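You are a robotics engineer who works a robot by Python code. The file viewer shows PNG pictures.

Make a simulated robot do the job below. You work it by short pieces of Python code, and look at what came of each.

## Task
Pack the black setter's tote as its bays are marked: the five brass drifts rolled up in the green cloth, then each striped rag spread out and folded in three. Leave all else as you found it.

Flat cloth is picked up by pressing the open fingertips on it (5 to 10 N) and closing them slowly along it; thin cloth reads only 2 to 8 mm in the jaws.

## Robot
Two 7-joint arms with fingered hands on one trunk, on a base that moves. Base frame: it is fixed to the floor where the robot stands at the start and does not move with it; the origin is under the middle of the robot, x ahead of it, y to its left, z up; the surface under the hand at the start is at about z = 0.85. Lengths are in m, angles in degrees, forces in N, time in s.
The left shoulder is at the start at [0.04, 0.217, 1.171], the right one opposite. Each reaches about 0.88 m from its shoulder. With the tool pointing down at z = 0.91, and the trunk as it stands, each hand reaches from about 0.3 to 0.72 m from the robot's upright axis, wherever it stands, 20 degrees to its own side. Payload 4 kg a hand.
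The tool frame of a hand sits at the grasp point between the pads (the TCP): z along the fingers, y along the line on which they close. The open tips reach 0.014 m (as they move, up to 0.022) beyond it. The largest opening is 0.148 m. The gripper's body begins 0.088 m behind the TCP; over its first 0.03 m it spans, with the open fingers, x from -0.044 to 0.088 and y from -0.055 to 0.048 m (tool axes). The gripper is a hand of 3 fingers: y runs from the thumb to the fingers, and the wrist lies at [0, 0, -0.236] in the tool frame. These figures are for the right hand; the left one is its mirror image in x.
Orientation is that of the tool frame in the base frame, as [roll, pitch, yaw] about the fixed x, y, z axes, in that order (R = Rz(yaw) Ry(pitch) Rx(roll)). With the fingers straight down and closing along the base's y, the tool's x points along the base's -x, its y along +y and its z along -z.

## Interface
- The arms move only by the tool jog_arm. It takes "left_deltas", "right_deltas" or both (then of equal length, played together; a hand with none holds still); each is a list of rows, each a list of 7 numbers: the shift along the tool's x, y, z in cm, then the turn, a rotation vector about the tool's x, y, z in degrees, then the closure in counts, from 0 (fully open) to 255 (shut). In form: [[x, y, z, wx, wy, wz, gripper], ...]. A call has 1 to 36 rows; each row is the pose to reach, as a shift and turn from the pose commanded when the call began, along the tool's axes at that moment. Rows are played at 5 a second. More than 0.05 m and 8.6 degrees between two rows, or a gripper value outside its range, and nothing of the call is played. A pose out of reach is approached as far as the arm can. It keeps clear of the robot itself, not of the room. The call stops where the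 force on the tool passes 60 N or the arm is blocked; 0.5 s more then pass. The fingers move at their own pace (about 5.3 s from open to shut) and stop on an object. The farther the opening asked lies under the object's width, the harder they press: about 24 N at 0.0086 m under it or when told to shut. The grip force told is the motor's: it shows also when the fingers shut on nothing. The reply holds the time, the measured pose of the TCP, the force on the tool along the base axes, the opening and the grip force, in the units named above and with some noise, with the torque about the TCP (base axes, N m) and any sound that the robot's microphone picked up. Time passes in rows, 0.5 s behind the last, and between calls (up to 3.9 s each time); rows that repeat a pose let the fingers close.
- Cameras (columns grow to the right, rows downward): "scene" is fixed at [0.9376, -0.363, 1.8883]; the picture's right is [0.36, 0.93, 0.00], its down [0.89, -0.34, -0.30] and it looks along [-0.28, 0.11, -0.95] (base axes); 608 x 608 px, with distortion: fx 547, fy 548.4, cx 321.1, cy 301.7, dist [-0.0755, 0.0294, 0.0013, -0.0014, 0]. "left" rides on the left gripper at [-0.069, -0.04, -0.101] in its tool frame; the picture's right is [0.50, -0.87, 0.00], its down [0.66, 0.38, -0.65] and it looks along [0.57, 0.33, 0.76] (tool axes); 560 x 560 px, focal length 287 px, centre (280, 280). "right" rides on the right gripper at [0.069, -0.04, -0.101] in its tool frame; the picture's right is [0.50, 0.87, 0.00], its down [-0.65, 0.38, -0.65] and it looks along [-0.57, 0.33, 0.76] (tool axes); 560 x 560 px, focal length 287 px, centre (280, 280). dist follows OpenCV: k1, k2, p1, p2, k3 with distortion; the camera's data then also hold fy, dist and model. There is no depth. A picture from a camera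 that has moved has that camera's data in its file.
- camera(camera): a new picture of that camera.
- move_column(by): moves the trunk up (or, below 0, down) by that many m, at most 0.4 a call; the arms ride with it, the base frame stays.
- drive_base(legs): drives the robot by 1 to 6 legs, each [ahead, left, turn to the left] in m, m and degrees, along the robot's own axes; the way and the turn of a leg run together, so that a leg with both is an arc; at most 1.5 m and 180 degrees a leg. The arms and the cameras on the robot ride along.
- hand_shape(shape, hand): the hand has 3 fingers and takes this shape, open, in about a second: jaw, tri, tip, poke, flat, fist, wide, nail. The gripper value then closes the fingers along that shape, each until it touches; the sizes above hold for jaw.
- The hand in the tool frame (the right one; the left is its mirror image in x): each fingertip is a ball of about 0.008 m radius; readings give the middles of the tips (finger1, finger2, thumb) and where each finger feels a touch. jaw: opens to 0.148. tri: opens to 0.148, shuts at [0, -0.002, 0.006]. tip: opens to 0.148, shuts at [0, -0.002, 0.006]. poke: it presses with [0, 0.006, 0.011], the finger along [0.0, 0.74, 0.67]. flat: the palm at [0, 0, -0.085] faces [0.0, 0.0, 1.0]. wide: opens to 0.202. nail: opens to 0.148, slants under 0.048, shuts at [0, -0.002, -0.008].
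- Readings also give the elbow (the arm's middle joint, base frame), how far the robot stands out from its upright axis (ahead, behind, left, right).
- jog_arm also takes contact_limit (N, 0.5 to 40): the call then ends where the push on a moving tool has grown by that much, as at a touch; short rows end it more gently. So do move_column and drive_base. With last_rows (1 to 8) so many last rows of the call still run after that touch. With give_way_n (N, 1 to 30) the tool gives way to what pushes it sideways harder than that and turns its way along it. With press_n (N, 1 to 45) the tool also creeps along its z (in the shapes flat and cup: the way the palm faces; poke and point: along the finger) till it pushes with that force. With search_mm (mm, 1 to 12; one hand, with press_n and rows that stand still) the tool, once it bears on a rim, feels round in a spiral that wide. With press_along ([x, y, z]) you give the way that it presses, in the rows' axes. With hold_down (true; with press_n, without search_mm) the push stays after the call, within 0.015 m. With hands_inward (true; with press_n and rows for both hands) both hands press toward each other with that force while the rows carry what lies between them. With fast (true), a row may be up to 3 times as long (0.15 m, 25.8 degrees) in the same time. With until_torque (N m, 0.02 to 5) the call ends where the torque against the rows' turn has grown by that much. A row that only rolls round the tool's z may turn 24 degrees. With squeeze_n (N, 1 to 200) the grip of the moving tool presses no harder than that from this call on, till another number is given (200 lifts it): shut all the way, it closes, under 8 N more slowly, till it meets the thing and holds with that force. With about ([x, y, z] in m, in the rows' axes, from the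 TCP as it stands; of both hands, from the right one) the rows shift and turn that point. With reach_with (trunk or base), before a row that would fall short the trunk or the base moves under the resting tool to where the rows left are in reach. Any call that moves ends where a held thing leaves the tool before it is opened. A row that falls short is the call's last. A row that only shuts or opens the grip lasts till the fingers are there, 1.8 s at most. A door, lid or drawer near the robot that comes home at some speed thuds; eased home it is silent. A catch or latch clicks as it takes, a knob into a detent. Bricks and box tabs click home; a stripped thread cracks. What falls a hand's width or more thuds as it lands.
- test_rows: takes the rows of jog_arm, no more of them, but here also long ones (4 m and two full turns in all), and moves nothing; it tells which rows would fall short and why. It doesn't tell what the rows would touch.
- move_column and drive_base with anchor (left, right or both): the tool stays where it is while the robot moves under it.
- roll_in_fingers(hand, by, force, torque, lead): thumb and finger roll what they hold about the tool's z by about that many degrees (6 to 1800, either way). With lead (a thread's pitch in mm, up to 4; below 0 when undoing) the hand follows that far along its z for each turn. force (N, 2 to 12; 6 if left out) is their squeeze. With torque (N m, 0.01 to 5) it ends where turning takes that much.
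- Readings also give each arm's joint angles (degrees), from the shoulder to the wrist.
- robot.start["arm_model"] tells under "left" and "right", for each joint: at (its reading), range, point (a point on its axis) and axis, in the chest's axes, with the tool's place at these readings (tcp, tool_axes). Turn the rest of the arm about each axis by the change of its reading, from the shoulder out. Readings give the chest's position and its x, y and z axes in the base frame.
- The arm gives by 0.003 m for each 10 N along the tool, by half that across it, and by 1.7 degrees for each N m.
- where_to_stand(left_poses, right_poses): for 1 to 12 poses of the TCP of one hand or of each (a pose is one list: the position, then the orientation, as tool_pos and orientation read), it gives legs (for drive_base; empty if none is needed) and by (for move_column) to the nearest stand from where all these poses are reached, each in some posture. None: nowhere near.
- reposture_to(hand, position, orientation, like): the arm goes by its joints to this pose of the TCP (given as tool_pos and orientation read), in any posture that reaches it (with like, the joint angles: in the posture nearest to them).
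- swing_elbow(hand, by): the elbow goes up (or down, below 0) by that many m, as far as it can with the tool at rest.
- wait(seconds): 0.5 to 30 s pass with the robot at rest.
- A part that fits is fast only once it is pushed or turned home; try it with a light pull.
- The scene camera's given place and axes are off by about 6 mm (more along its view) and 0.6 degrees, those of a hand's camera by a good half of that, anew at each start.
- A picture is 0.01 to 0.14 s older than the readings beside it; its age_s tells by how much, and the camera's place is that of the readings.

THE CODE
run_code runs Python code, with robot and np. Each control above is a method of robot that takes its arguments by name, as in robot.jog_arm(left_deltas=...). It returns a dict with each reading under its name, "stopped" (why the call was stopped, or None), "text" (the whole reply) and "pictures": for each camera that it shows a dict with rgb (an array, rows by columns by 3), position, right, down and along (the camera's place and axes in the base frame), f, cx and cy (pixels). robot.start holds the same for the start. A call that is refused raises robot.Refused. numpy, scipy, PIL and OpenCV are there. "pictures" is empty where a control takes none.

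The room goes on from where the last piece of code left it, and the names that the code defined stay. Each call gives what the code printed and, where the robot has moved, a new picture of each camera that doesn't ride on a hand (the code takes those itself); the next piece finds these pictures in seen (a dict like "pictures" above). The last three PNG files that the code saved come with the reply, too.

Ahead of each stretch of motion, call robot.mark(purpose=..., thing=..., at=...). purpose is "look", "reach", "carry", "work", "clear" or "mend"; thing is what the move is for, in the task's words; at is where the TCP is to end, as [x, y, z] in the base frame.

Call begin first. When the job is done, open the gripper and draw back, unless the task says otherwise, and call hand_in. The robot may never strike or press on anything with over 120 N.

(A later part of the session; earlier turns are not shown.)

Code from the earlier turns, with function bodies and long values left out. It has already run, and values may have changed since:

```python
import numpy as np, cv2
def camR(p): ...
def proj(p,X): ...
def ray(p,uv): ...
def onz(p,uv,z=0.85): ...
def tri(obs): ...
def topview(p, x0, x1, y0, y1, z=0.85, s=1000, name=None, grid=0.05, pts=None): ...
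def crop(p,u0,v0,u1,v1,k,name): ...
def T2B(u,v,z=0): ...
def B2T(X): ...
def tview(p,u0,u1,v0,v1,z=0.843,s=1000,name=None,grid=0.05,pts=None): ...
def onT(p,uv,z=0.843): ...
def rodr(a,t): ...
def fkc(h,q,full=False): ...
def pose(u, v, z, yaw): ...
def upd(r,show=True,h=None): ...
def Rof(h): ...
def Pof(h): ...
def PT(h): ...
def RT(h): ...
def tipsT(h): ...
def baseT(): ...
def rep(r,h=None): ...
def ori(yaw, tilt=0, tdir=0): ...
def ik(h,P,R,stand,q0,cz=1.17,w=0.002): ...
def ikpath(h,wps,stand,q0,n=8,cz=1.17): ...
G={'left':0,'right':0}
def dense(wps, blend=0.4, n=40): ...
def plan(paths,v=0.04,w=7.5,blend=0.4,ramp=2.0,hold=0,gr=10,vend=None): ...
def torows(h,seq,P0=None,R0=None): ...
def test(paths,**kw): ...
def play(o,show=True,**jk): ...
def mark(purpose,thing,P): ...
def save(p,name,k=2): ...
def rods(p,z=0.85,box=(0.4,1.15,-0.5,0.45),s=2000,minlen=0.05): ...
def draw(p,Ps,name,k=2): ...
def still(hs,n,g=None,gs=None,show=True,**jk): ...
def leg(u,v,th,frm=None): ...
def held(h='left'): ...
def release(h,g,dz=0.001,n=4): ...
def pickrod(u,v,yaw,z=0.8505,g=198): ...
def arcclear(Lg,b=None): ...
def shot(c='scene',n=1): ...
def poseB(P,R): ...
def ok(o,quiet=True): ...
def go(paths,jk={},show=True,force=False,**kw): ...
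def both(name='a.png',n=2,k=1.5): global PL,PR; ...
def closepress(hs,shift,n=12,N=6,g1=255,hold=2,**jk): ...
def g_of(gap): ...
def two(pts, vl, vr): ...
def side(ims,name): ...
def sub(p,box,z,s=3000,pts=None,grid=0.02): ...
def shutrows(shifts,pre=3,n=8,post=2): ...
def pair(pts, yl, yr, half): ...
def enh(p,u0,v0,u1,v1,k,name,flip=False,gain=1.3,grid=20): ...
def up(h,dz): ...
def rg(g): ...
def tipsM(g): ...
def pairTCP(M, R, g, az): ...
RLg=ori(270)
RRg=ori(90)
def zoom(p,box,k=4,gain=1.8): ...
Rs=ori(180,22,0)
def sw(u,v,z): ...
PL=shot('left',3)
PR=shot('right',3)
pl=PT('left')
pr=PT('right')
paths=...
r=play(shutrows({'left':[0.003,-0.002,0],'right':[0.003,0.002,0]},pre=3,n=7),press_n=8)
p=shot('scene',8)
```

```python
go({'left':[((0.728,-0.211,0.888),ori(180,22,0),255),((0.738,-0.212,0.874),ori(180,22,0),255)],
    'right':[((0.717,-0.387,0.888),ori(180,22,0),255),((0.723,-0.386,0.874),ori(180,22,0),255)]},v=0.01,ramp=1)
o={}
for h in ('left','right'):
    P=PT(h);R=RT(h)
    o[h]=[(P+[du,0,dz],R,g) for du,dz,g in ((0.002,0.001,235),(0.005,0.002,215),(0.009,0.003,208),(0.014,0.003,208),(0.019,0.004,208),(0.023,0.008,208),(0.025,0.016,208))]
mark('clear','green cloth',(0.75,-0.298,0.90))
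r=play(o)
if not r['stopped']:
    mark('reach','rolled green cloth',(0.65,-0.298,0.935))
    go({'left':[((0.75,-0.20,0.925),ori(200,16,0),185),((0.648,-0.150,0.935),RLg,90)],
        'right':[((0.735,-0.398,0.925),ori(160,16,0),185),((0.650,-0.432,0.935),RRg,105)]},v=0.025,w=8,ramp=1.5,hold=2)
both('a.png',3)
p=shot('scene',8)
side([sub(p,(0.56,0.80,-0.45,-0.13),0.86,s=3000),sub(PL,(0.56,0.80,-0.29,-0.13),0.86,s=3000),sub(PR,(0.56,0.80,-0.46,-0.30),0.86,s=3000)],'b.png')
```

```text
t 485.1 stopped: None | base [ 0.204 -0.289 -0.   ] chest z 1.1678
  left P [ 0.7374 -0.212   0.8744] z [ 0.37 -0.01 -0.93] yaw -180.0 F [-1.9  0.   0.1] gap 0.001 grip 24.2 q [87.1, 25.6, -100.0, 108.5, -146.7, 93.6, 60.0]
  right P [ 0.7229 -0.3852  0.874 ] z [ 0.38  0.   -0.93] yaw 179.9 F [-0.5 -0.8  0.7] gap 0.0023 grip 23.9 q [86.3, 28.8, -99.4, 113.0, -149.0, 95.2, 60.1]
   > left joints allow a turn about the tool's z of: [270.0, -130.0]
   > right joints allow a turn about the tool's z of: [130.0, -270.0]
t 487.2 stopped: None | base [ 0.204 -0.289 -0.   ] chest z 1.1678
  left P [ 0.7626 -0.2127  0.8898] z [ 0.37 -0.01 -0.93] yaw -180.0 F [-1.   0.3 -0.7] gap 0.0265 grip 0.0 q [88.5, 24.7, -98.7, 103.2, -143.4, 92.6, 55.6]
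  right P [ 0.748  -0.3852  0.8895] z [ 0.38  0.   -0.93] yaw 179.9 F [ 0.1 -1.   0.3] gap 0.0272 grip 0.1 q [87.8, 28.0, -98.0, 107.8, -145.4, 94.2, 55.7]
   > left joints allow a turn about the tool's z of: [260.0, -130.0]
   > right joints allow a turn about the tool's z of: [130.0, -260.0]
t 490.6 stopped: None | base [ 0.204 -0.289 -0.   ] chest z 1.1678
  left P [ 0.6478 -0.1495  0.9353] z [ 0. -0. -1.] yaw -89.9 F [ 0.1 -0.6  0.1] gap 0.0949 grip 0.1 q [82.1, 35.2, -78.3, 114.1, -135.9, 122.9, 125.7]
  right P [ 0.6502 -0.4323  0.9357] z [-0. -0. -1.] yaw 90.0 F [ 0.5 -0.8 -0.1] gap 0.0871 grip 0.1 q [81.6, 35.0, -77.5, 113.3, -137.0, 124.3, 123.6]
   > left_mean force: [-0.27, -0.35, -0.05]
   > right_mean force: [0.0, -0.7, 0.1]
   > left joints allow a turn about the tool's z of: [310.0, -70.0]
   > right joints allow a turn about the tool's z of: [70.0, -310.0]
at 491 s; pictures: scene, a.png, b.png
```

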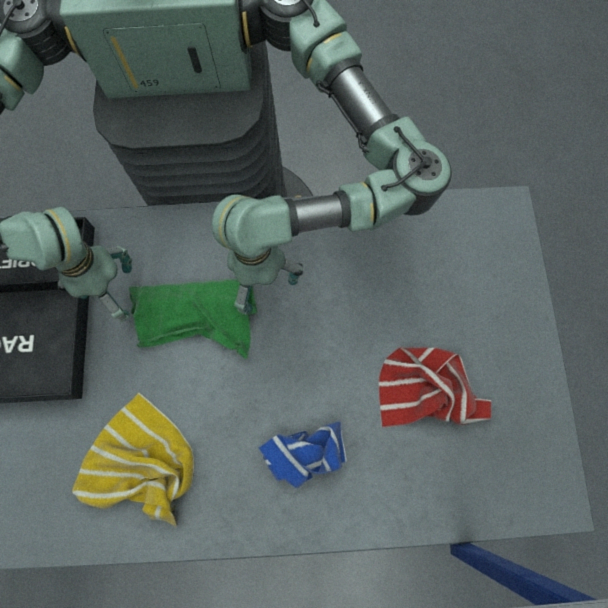

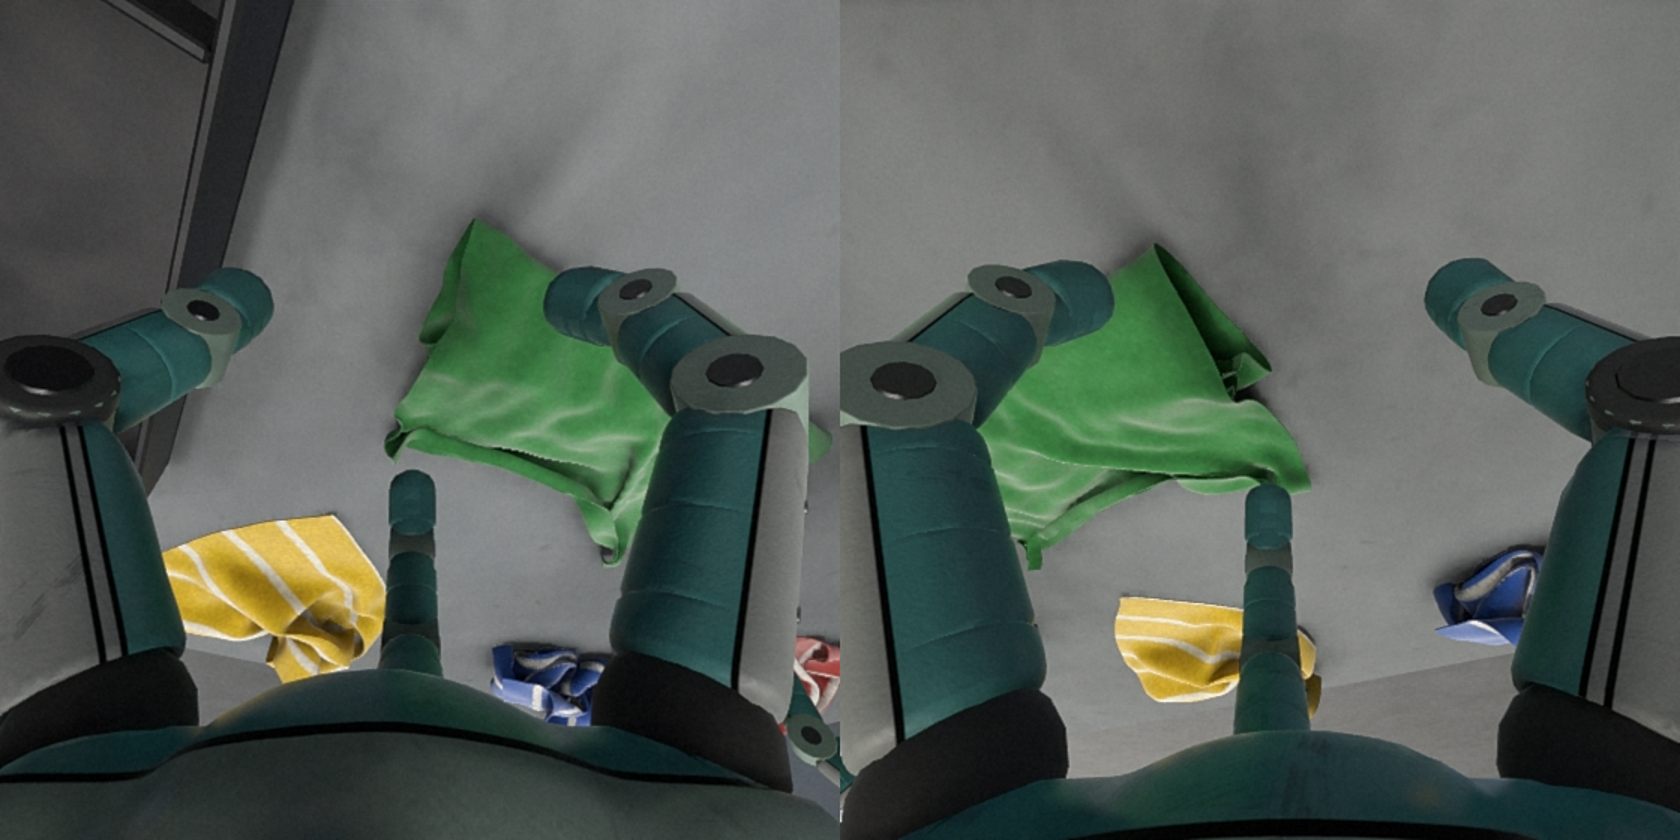

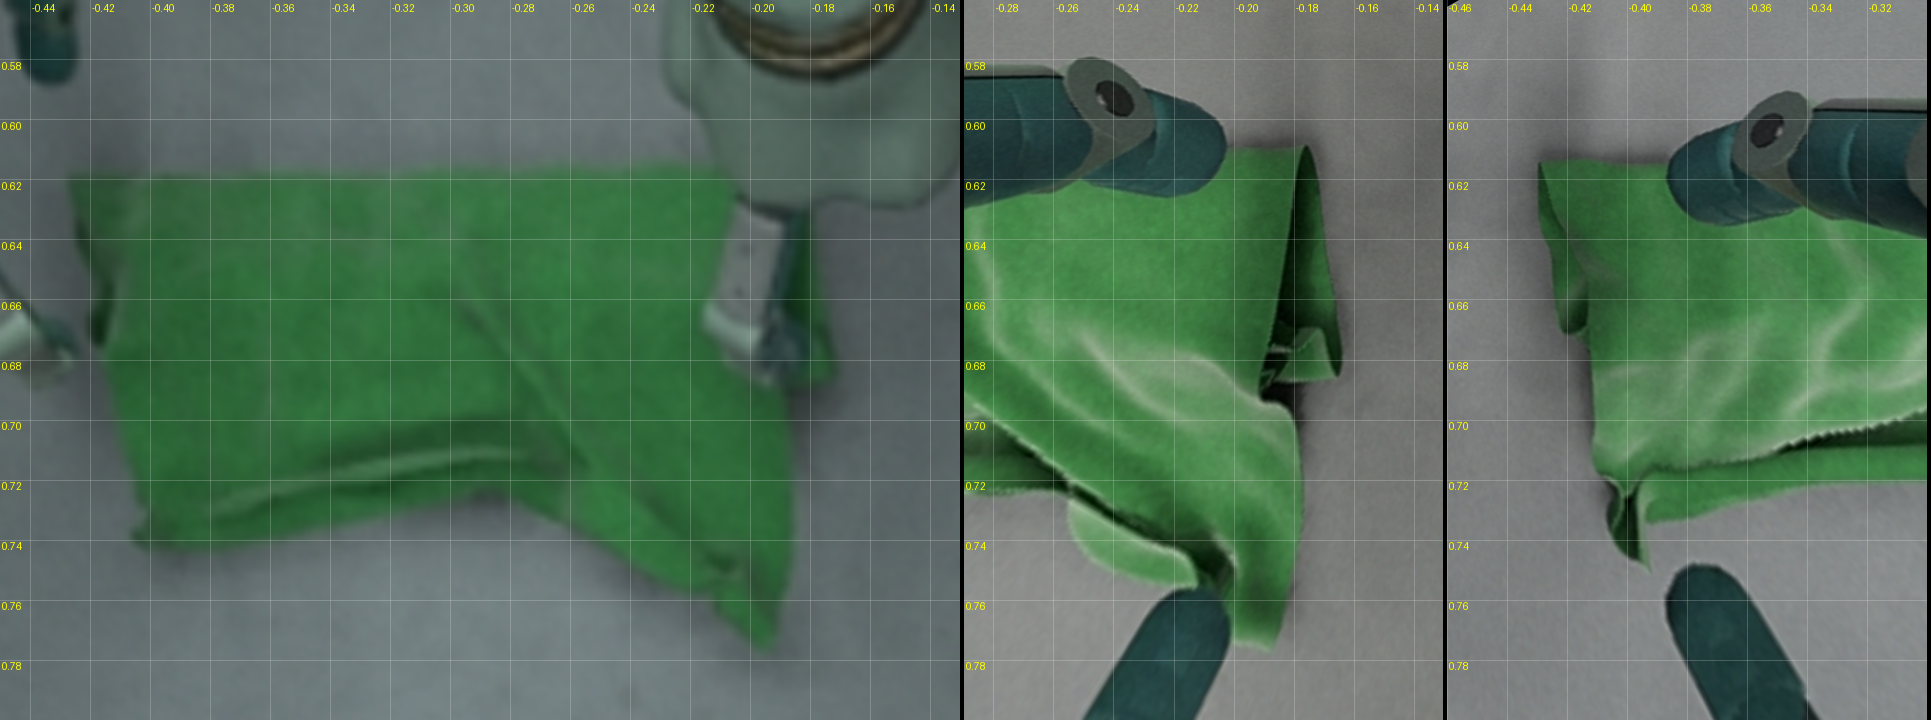

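```python
def tipTCP(Pt,R,g,az):
    # TCP so that the tip lying toward azimuth az is at Pt
    T=tipsM(g)@R.T;d=np.array([np.cos(np.radians(az)),np.sin(np.radians(az)),0]);k=np.argmax((T-T.mean(0))@d)
    return np.array(Pt,float)-T[k]
gl,gr_=80,112
Rr0=ori(80)
PLn=tipTCP((0.700,-0.164,0.8595),RLg,gl,0);PRn=tipTCP((0.686,-0.4225,0.8595),Rr0,gr_,0)
print(PLn+tipsM(gl)@RLg.T,PRn+tipsM(gr_)@Rr0.T)
mark('reach','rolled green cloth',(0.65,-0.29,0.864))
r=go({'left':[(PLn+[0,0,0.04],RLg,gl),(PLn,RLg,gl)],'right':[(PRn+[0,0,0.045],Rr0,gr_),(PRn,Rr0,gr_)]},v=[0.02,0.008],ramp=1.5,jk=dict(contact_limit=6))
print(tipsT('left'),tipsT('right'))
both('a.png',3)
side([sub(PL,(0.56,0.80,-0.29,-0.11),0.858,s=3000),sub(PR,(0.56,0.80,-0.50,-0.30),0.858,s=3000)],'b.png')
```

```text
[[ 0.7        -0.164       0.8595    ]
 [ 0.59818557 -0.164       0.8595    ]
 [ 0.64909278 -0.07582353  0.8595    ]] [[ 0.60157184 -0.40761304  0.8595    ]
 [ 0.686      -0.4225      0.8595    ]
 [ 0.63089305 -0.4881756   0.8595    ]]
t 494.4 stopped: None | base [ 0.204 -0.289 -0.   ] chest z 1.1678
  left P [ 0.6496 -0.1343  0.8653] z [-0. -0. -1.] yaw -90.0 F [-0.4 -0.5  1.2] gap 0.1004 grip 0.1 q [74.0, 37.4, -80.6, 113.0, -140.7, 115.8, 125.8]
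  right P [ 0.6401 -0.4388  0.8654] z [-0. -0. -1.] yaw 80.2 F [ 0.1 -0.1  1. ] gap 0.0828 grip 0.0 q [71.6, 36.4, -77.8, 114.6, -144.0, 119.7, 134.6]
   > left_touch: [-, [0.0539, 0.0268, 0.015], -]
   > right_touch: [-, -, [-0.0012, -0.0701, -0.0333]]
   > left joints allow a turn about the tool's z of: [320.0, -60.0]
   > right joints allow a turn about the tool's z of: [50.0, -330.0]
[[ 0.59920491 -0.16367426  0.85935132]
 [ 0.69970491 -0.16267322  0.85994958]
 [ 0.64970491 -0.0745737   0.85959581]] [[ 0.60159294 -0.40695522  0.8585    ]
 [ 0.68628695 -0.42188886  0.8595    ]
 [ 0.63242705 -0.48636219  0.8597    ]]
at 494 s; pictures: scene, a.png, b.png
```

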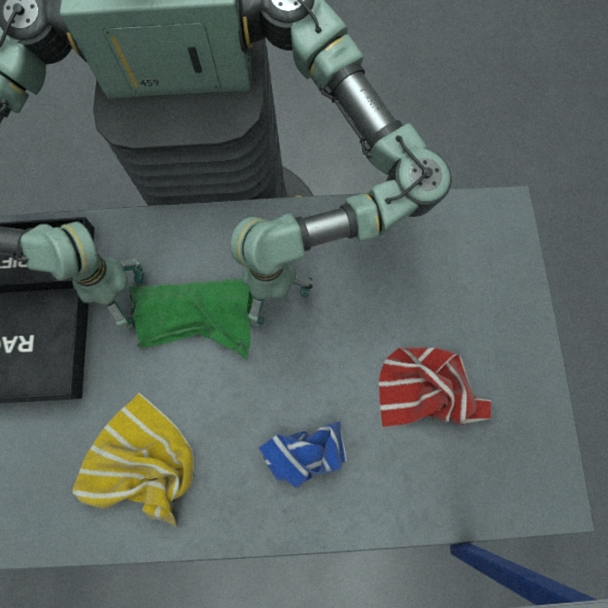

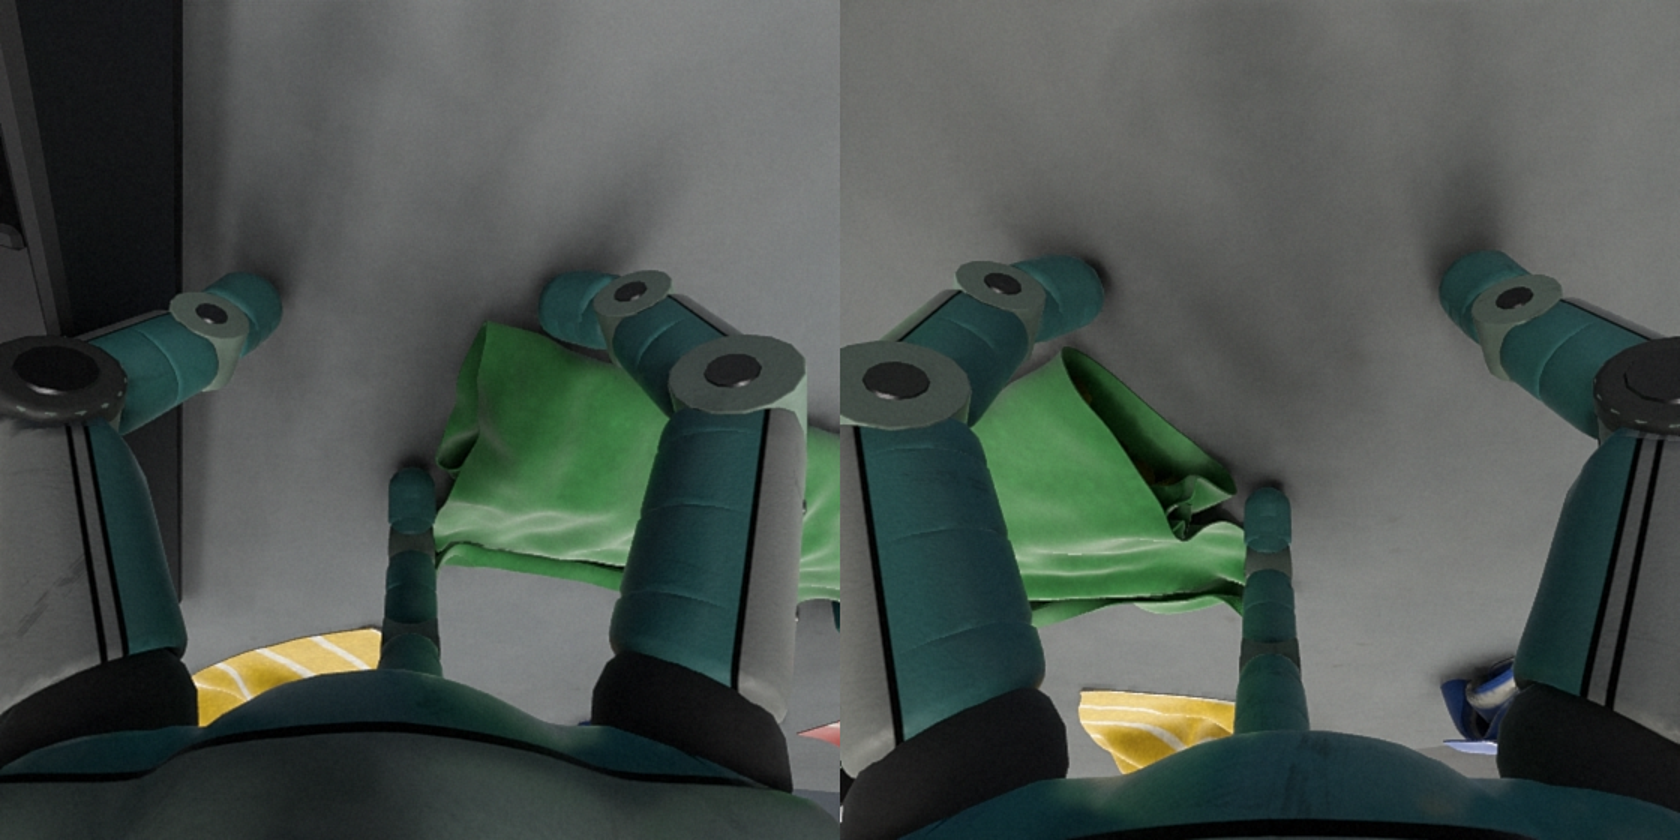

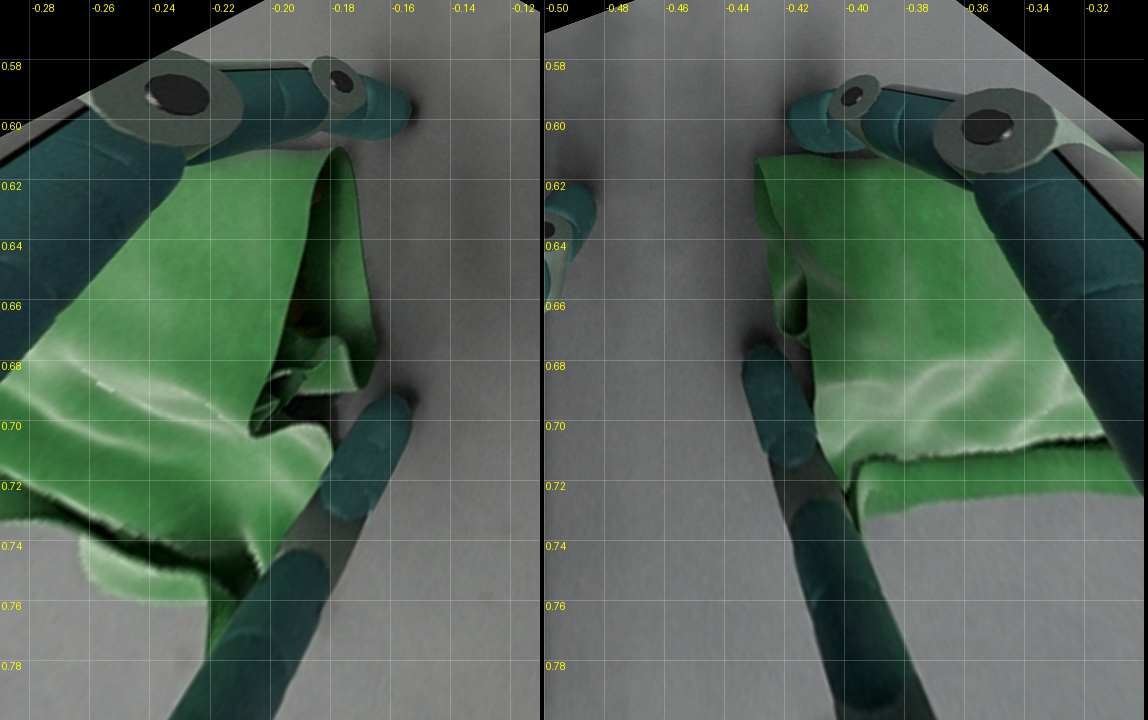

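```python
fs=(0.0,0.04,0.12,0.23,0.35,0.47,0.59,0.71,0.83,0.94,1,1)
o={'left':[],'right':[]}
for f in fs:
    gL=80+4*min(1,f*4)
    o['left'].append((tipTCP((0.700-0.003*min(1,f*4)+0.001*f,-0.163-0.053*f,0.8583),RLg,gL,0),RLg,gL))
    R=ori(80+10*f);g=112-(112-86)*min(1,f*1.15)
    o['right'].append((tipTCP((0.686+0.012*f,-0.422+0.054*f,0.8583),R,g,0),R,g))
r=play(o,press_n=3.5)
print(tipsT('left'),tipsT('right'))
both('a.png',3)
p=shot('scene',8)
side([sub(p,(0.56,0.80,-0.45,-0.13),0.86,s=2700),sub(PL,(0.56,0.80,-0.31,-0.13),0.858,s=2700),sub(PR,(0.56,0.80,-0.46,-0.28),0.858,s=2700)],'b.png')
```

```text
t 497.5 stopped: None | base [ 0.204 -0.289 -0.   ] chest z 1.1678
  left P [ 0.6476 -0.1871  0.8651] z [ 0.01 -0.   -1.  ] yaw -89.9 F [-0.3  0.4  3.1] gap 0.0993 grip 0.0 q [74.1, 29.5, -81.1, 111.0, -142.5, 117.4, 130.5]
  right P [ 0.6481 -0.3964  0.8643] z [ 0.    0.01 -1.  ] yaw 89.9 F [-0.3 -1.   4.4] gap 0.1002 grip 0.0 q [73.3, 30.0, -80.0, 110.6, -143.2, 118.3, 128.6]
   > left_touch: [-, [0.0533, 0.028, 0.0151], -]
   > right_touch: [[0.0533, 0.0274, 0.0154], [-0.0527, 0.029, 0.0151], -]
   > left joints allow a turn about the tool's z of: [320.0, -60.0]
   > right joints allow a turn about the tool's z of: [60.0, -320.0]
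[[ 0.59728382 -0.21665378  0.85893885]
 [ 0.69777741 -0.2154763   0.86006156]
 [ 0.64782931 -0.12906422  0.85939888]] [[ 0.59844475 -0.36697155  0.8581535 ]
 [ 0.69844389 -0.36754817  0.8585514 ]
 [ 0.64869369 -0.45356291  0.85860058]]
at 497 s; pictures: scene, a.png, b.png
```

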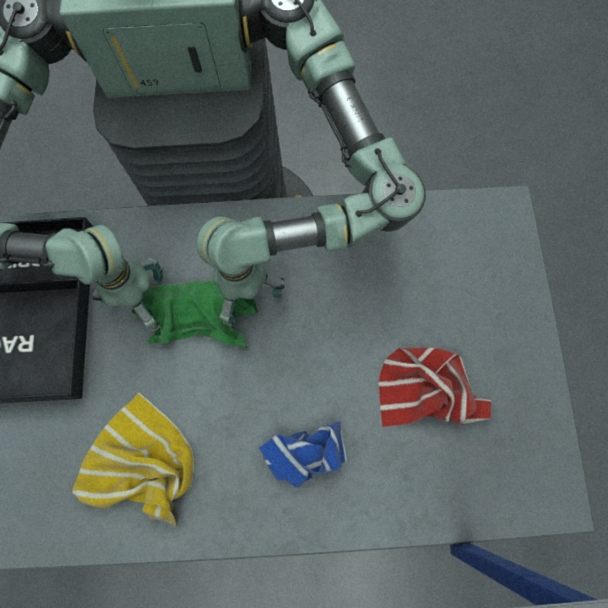

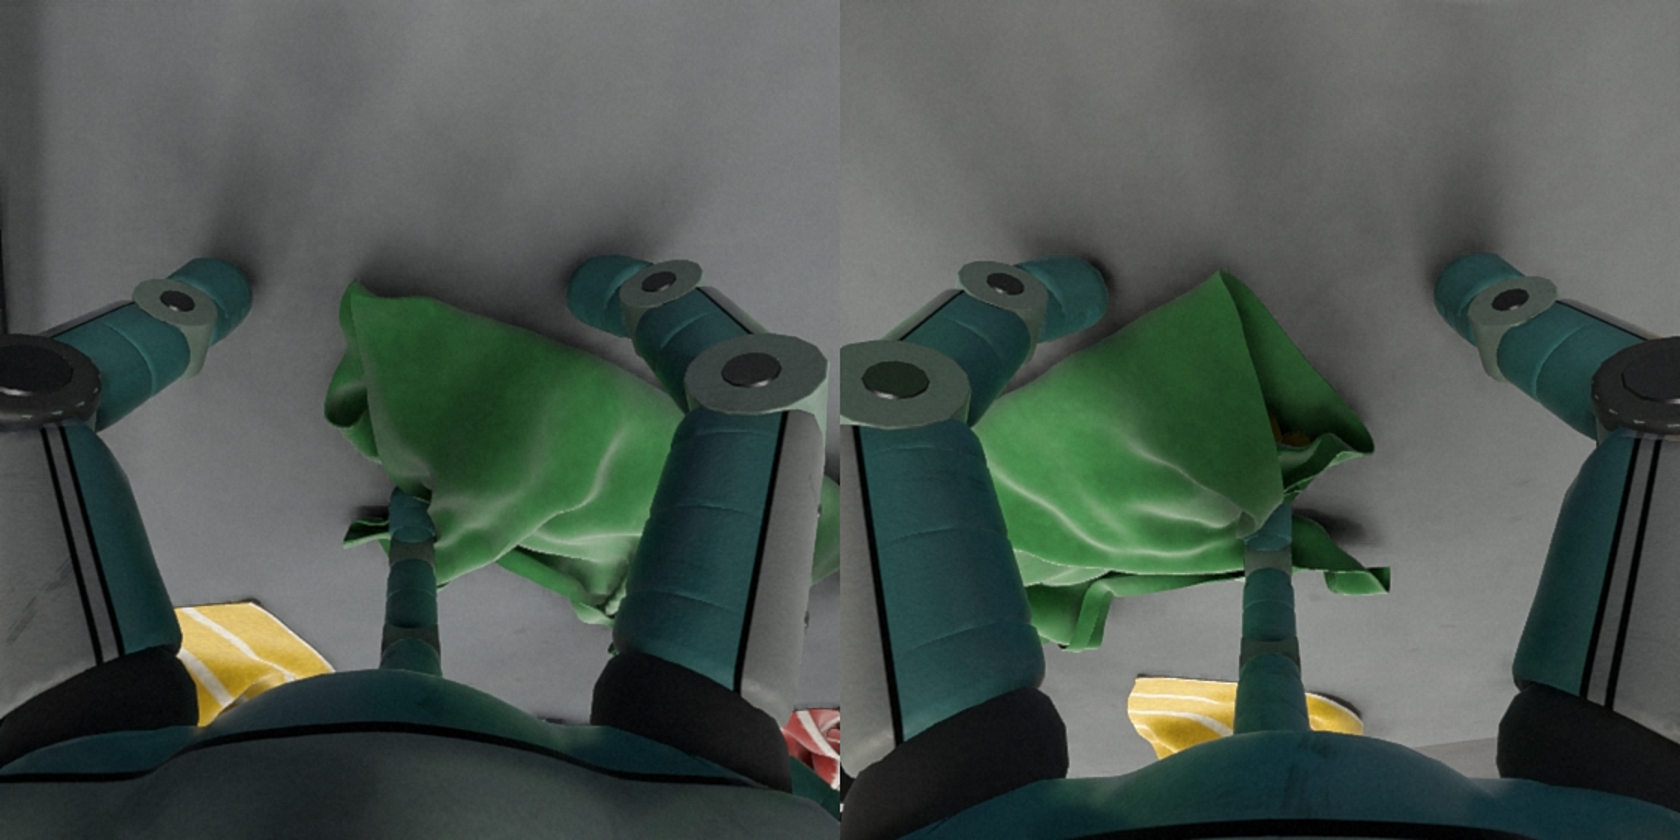

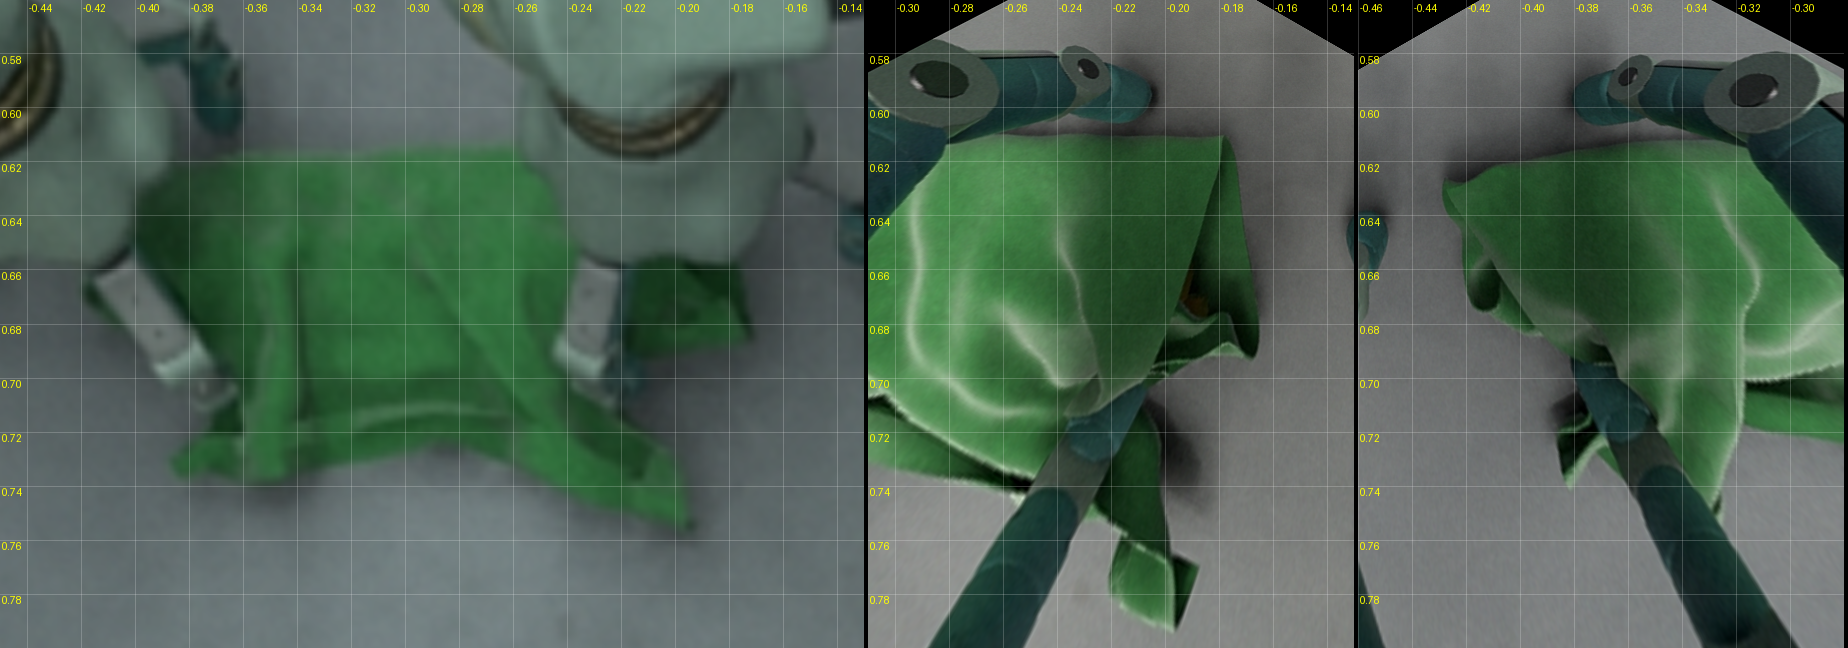

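```python
mark('work','rolled green cloth',(0.648,-0.292,0.864))
o={}
for h,dv in (('left',-0.016),('right',0.016)):
    P=PT(h);R=RT(h)
    o[h]=[(P,R,G[h])]+[(P+[0,dv*min(1,k/11.5),0],R,193) for k in range(1,19)]
r=play(o,press_n=7)
print(tipsT('left'),tipsT('right'))
both('a.png',1)
p=shot('scene',8)
side([sub(p,(0.56,0.80,-0.45,-0.13),0.86,s=2700),sub(PL,(0.56,0.80,-0.31,-0.13),0.858,s=2700),sub(PR,(0.56,0.80,-0.46,-0.28),0.858,s=2700)],'b.png')
```

```text
t 500.4 stopped: stopped in row 13 (left hand): the held thing left the tool; the commanded pose is now the measured one | base [ 0.204 -0.289 -0.   ] chest z 1.1677
  left P [ 0.6488 -0.1995  0.8659] z [ 0.  0. -1.] yaw -89.7 F [-0.3  1.8  2.9] gap 0.0439 grip 12.5 q [74.4, 27.5, -81.3, 109.8, -142.7, 118.0, 131.3]
  right P [ 0.6488 -0.3854  0.8645] z [ 0. -0. -1.] yaw 89.7 F [-0.3 -3.9  4.5] gap 0.0293 grip 4.0 q [73.6, 28.1, -80.3, 109.9, -143.7, 118.8, 129.6]
   > left_touch: [[-0.0306, 0.0092, 0.0071], [0.0329, 0.01, 0.0064], -]
   > right_touch: [[0.0145, 0.0092, 0.0069], [-0.0221, 0.0138, 0.0033], -]
   > left joints allow a turn about the tool's z of: [320.0, -60.0]
   > right joints allow a turn about the tool's z of: [60.0, -320.0]
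   > stopped in row 13 (left hand): the held thing left the tool; the commanded pose is now the measured one
[[ 0.61383758 -0.20874801  0.86113892]
 [ 0.68764135 -0.20926158  0.86116773]
 [ 0.64879795 -0.18306461  0.86440018]] [[ 0.62694958 -0.375949    0.85946178]
 [ 0.66831736 -0.38196568  0.86023404]
 [ 0.6484023  -0.40376171  0.86059948]]
at 501 s; pictures: scene, a.png, b.png
```

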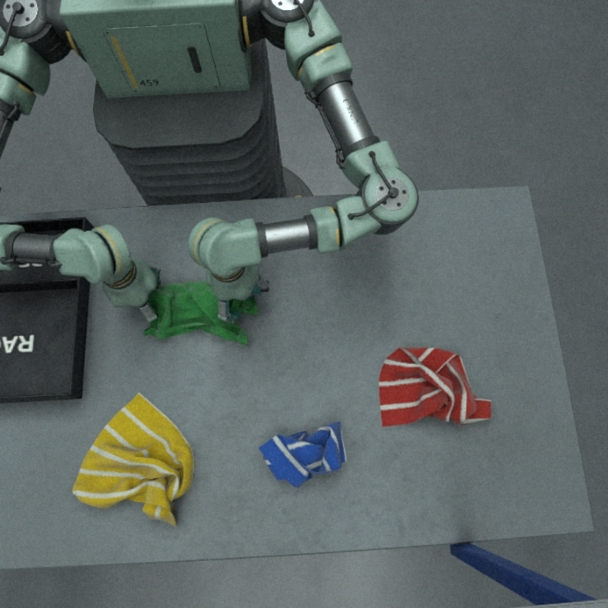

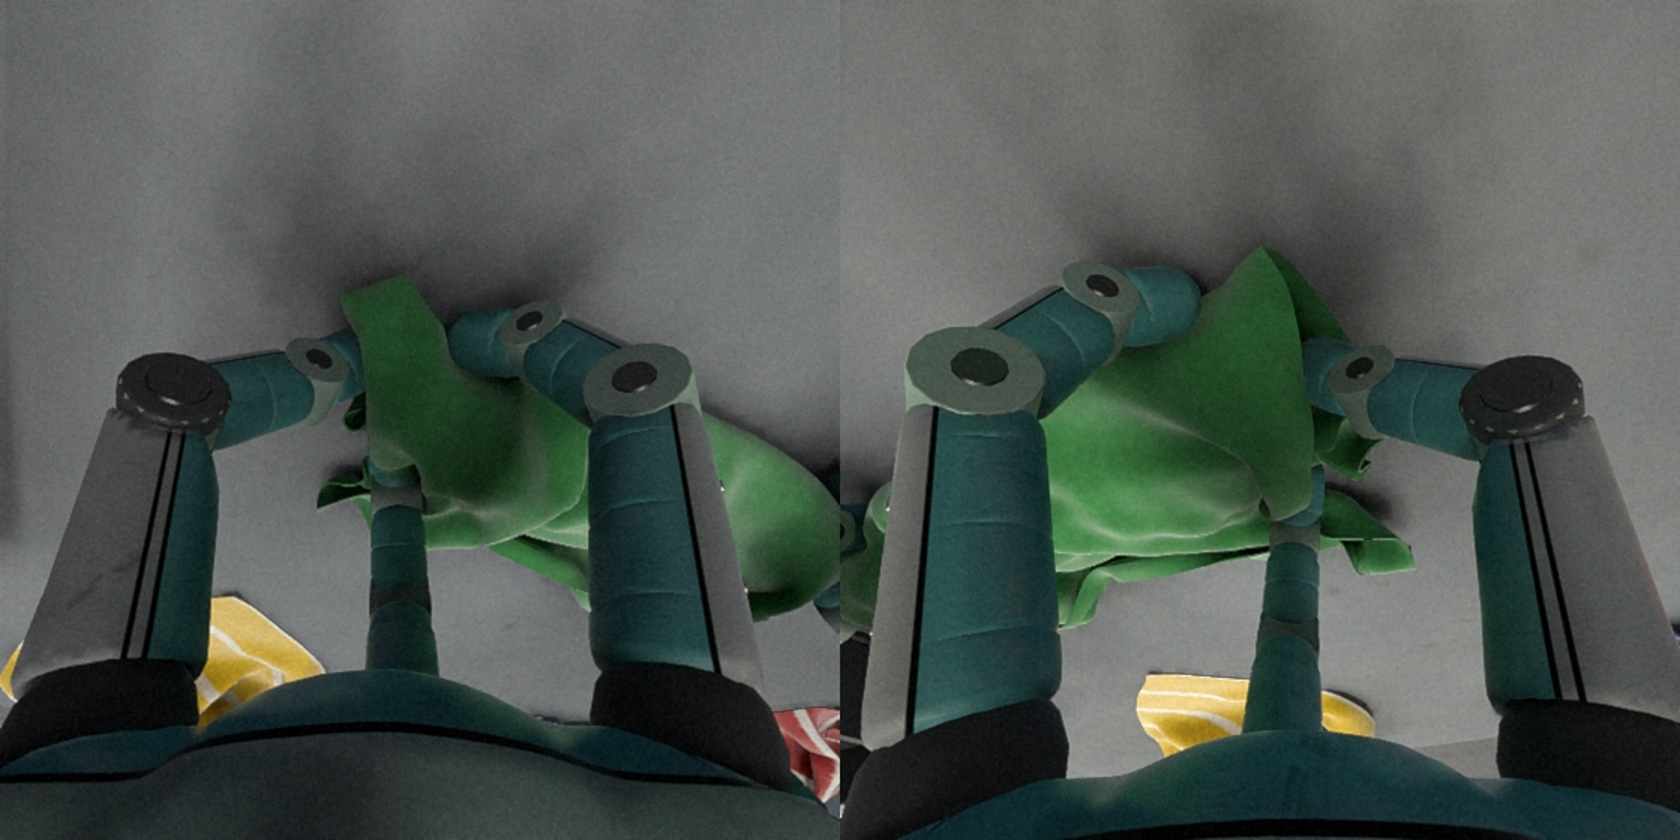

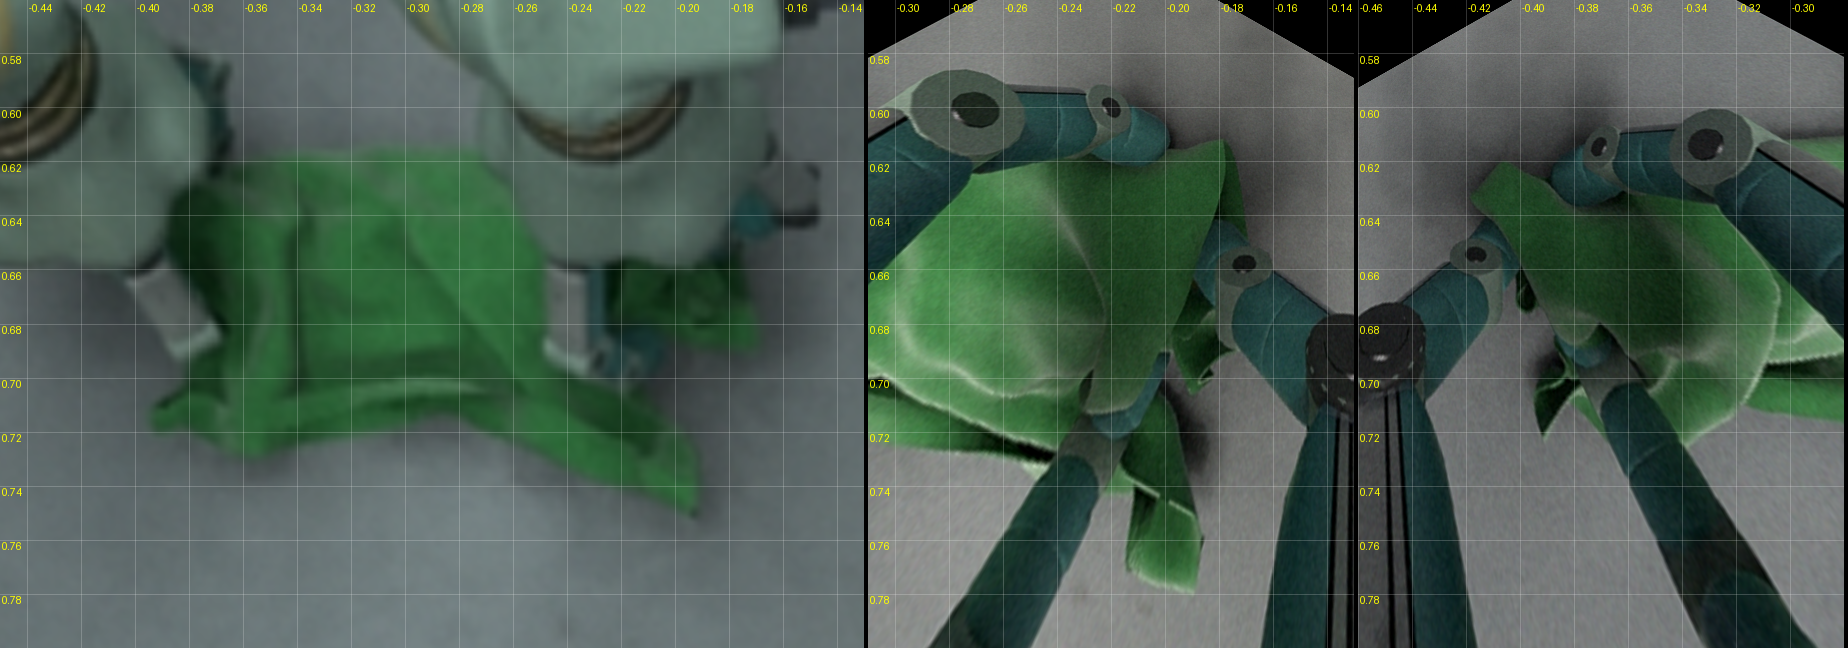

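```python
o={}
for h,dv,g in (('left',-0.011,198),('right',0.009,214)):
    P=PT(h);R=RT(h)
    o[h]=[(P+[0,dv*min(1,k/4),0],R,G[h] if k<3 else g) for k in range(1,12)]
r=play(o,press_n=5)
print(tipsT('left'),tipsT('right'))
both('a.png',1)
p=shot('scene',8)
side([sub(p,(0.56,0.80,-0.45,-0.13),0.86,s=2700),sub(PL,(0.56,0.80,-0.31,-0.13),0.858,s=2700),sub(PR,(0.56,0.80,-0.46,-0.28),0.858,s=2700)],'b.png')
```

```text
t 503.5 stopped: None | base [ 0.204 -0.289 -0.   ] chest z 1.1678
  left P [ 0.6487 -0.2059  0.8663] z [-0.    0.01 -1.  ] yaw -89.3 F [-1.1 15.2  5.6] gap 0.0403 grip 20.1 q [74.6, 26.3, -81.5, 109.0, -142.8, 118.4, 131.8]
  right P [ 0.6486 -0.3804  0.8647] z [ 0.   -0.01 -1.  ] yaw 89.3 F [  0.2 -15.2   5.2] gap 0.0259 grip 6.2 q [73.8, 27.1, -80.6, 109.3, -144.0, 119.4, 130.2]
   > left_mean force: [4.37, 14.82, 5.9]
   > left_touch: [[-0.0291, 0.0055, 0.0069], [0.0336, 0.0035, 0.0066], [0.0005, -0.0113, 0.003]]
   > right_mean force: [-4.38, -14.21, 5.66]
   > right_touch: [[0.0138, 0.0061, 0.007], [-0.0213, 0.008, 0.0024], [-0.0004, -0.0134, 0.0063]]
   > left joints allow a turn about the tool's z of: [320.0, -50.0]
   > right joints allow a turn about the tool's z of: [60.0, -320.0]
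[[ 0.61439603 -0.21237662  0.86106813]
 [ 0.68656131 -0.20909372  0.8608807 ]
 [ 0.64822117 -0.18967194  0.86308487]] [[ 0.62807051 -0.37358049  0.8594181 ]
 [ 0.66747525 -0.38134974  0.86133796]
 [ 0.6494479  -0.40014579  0.8592396 ]]
at 504 s; pictures: scene, a.png, b.png
```

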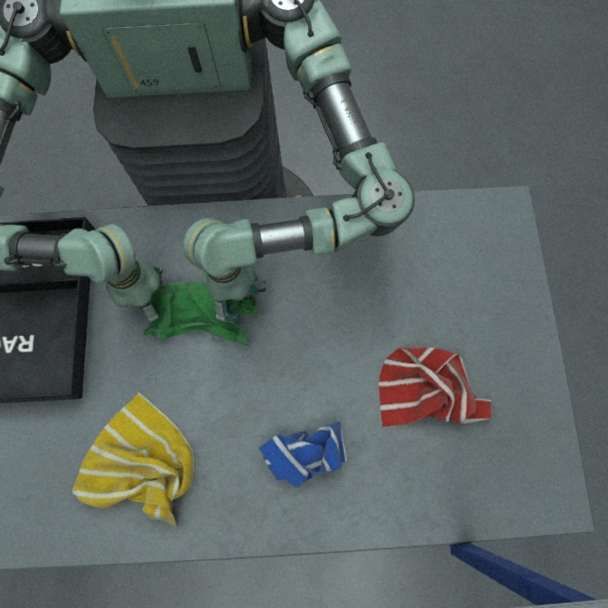

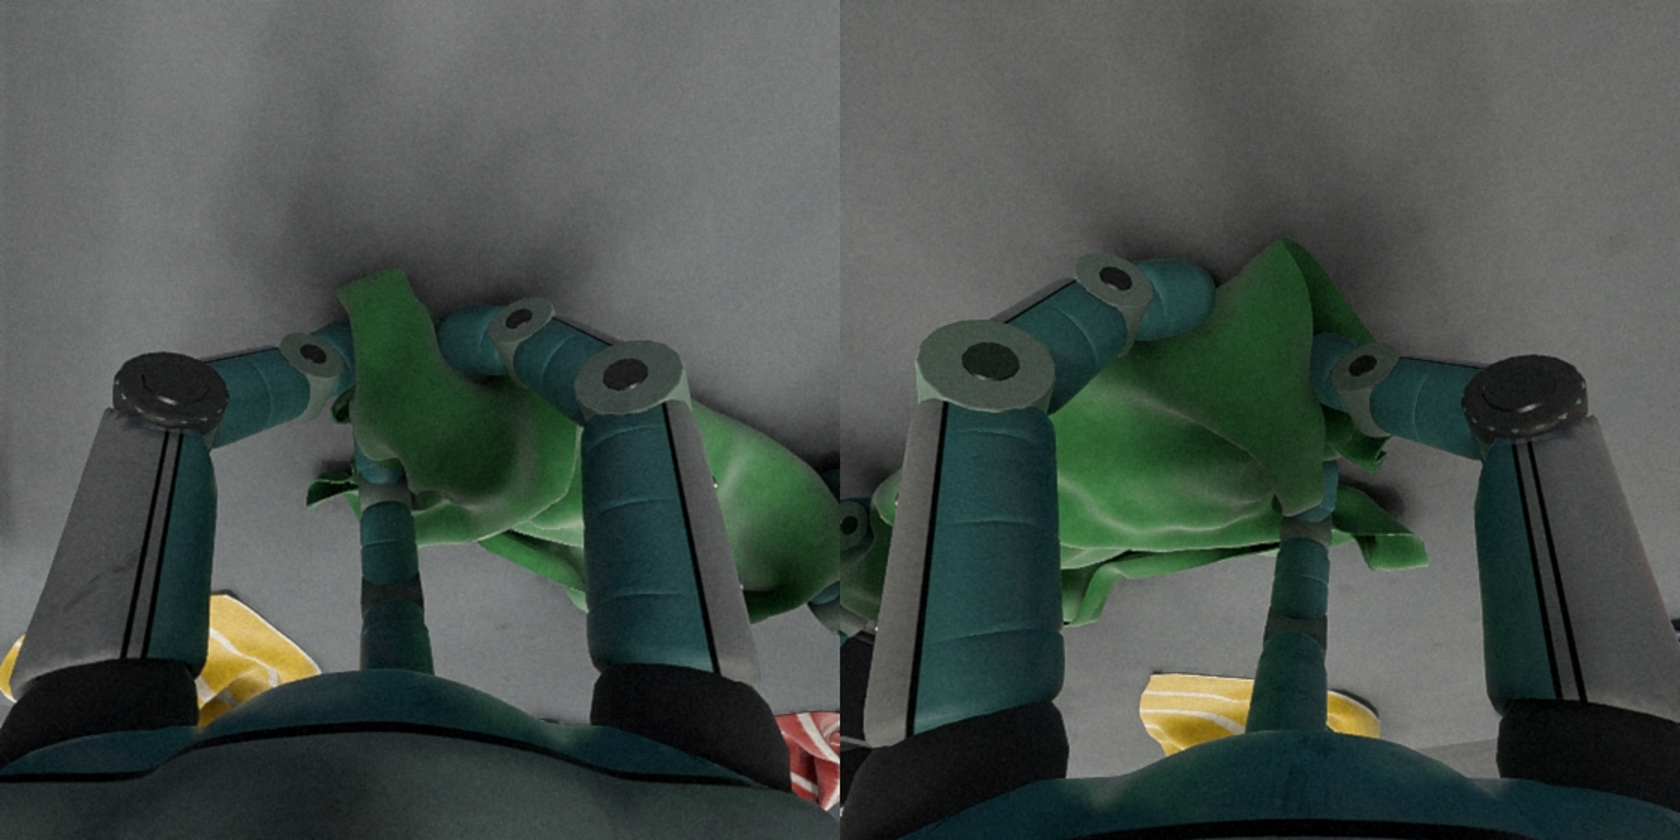

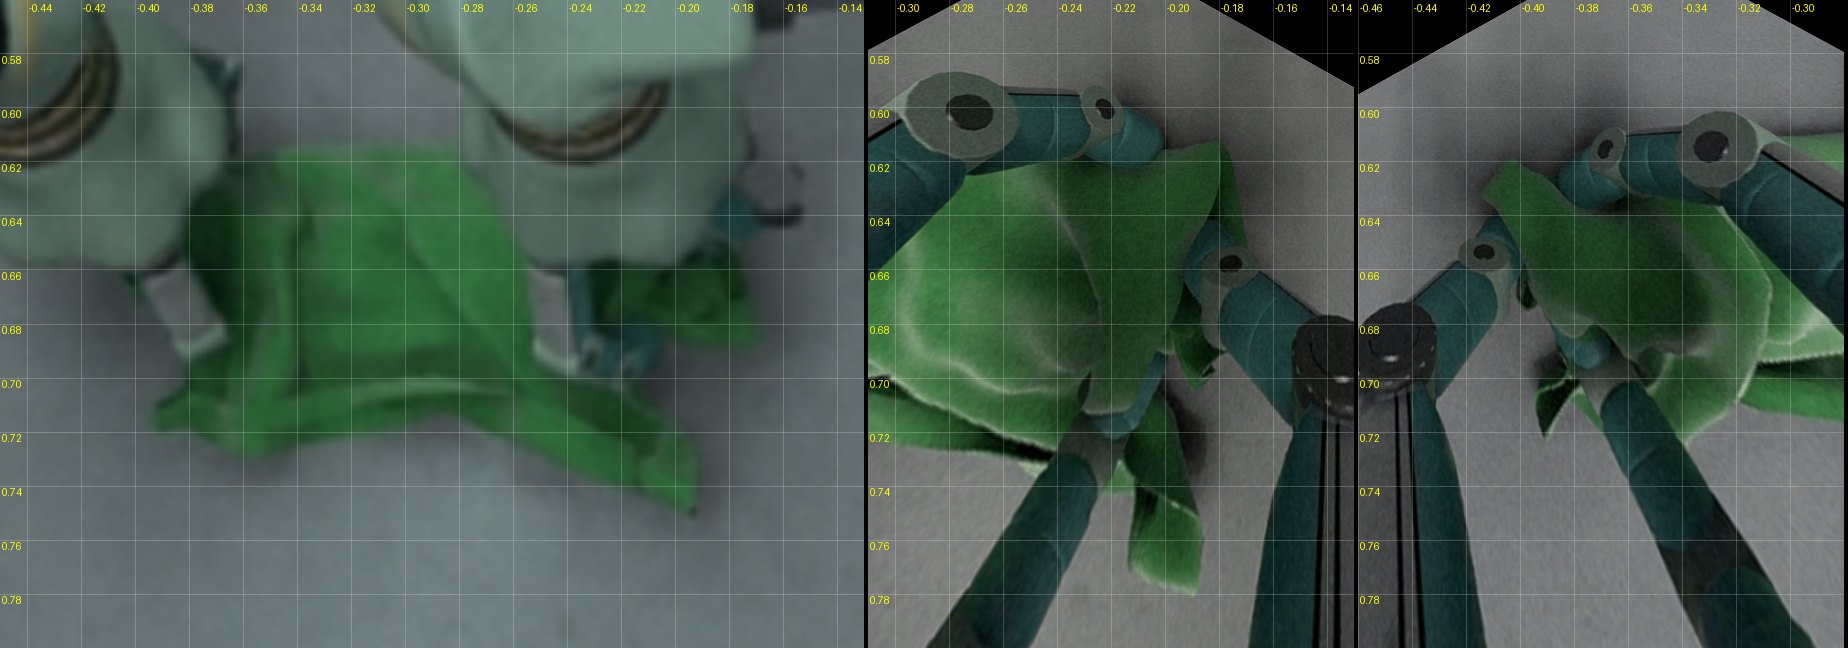

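```python
Pl=PT('left');Pr=PT('right')
r=play({'left':[(Pl+[0,0.0007,0],RT('left'),G['left'])]*6,'right':[(Pr+[0,-0.0007,0],RT('right'),230)]*6})
print(tipsT('left'),tipsT('right'))
if not r['stopped']:
    mark('carry','rolled green cloth',(0.649,-0.293,0.88))
    r=go({'left':[up('left',0.014)],'right':[up('right',0.015)]},v=0.003,ramp=1,hold=3)
    print(tipsT('left'),tipsT('right'))
both('a.png',1)
p=shot('scene',8)
side([sub(p,(0.56,0.80,-0.45,-0.13),0.87,s=2700)],'b.png')
```

```text
t 504.9 stopped: None | base [ 0.204 -0.289 -0.   ] chest z 1.1678
  left P [ 0.6487 -0.2058  0.8665] z [-0.  0. -1.] yaw -89.4 F [ 0.2 14.9  5.7] gap 0.0402 grip 19.6 q [74.6, 26.4, -81.4, 109.1, -142.9, 118.4, 131.9]
  right P [ 0.6489 -0.381   0.8646] z [-0.   -0.01 -1.  ] yaw 89.6 F [ -0.2 -15.7   5.3] gap 0.0256 grip 24.0 q [73.8, 27.2, -80.6, 109.3, -143.8, 119.2, 129.8]
   > left_mean force: [4.8, 13.76, 5.56]
   > left_touch: [[-0.0307, 0.0052, 0.0079], [0.0332, 0.0044, 0.0076], [0.0, -0.0117, 0.003]]
   > right_mean force: [-4.86, -14.4, 5.12]
   > right_touch: [[0.0135, 0.0033, 0.0058], [-0.0101, -0.0016, 0.004], [0.0004, -0.0143, 0.0042]]
   > left joints allow a turn about the tool's z of: [320.0, -50.0]
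   > right joints allow a turn about the tool's z of: [60.0, -320.0]
[[ 0.61435461 -0.21223051  0.86127874]
 [ 0.68652551 -0.2090739   0.86108712]
 [ 0.64821929 -0.18958141  0.86325657]] [[ 0.62891066 -0.37751249  0.86078225]
 [ 0.6668784  -0.38226714  0.86280578]
 [ 0.64906073 -0.39905916  0.85979431]]
t 507.6 stopped: None | base [ 0.204 -0.289 -0.   ] chest z 1.1678
  left P [ 0.6483 -0.2097  0.8799] z [ 0. -0. -1.] yaw -89.9 F [-1.4 -0.1  1.5] gap 0.0278 grip 0.7 q [76.1, 26.0, -80.9, 109.5, -141.8, 119.5, 131.7]
  right P [ 0.6488 -0.3767  0.879 ] z [ 0. -0. -1.] yaw 89.8 F [-0.1 -0.6  0.1] gap 0.0111 grip 1.5 q [75.3, 26.8, -79.9, 109.9, -142.8, 120.3, 129.9]
   > left_mean force: [-1.13, 0.5, 1.71]
   > left_touch: [[-0.0166, 0.0095, 0.0093], -, [-0.0062, -0.0158, 0.0084]]
   > right_mean force: [-0.26, -0.61, -0.04]
   > left joints allow a turn about the tool's z of: [320.0, -60.0]
   > right joints allow a turn about the tool's z of: [60.0, -320.0]
[[ 0.6262717  -0.22074246  0.8739    ]
 [ 0.67027425 -0.22216566  0.8747    ]
 [ 0.64842175 -0.19210376  0.8753    ]] [[ 0.63948618 -0.37113344  0.87528377]
 [ 0.65778517 -0.37109732  0.87601571]
 [ 0.64903776 -0.38586687  0.87360053]]
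at 508 s; pictures: scene, a.png, b.png
```

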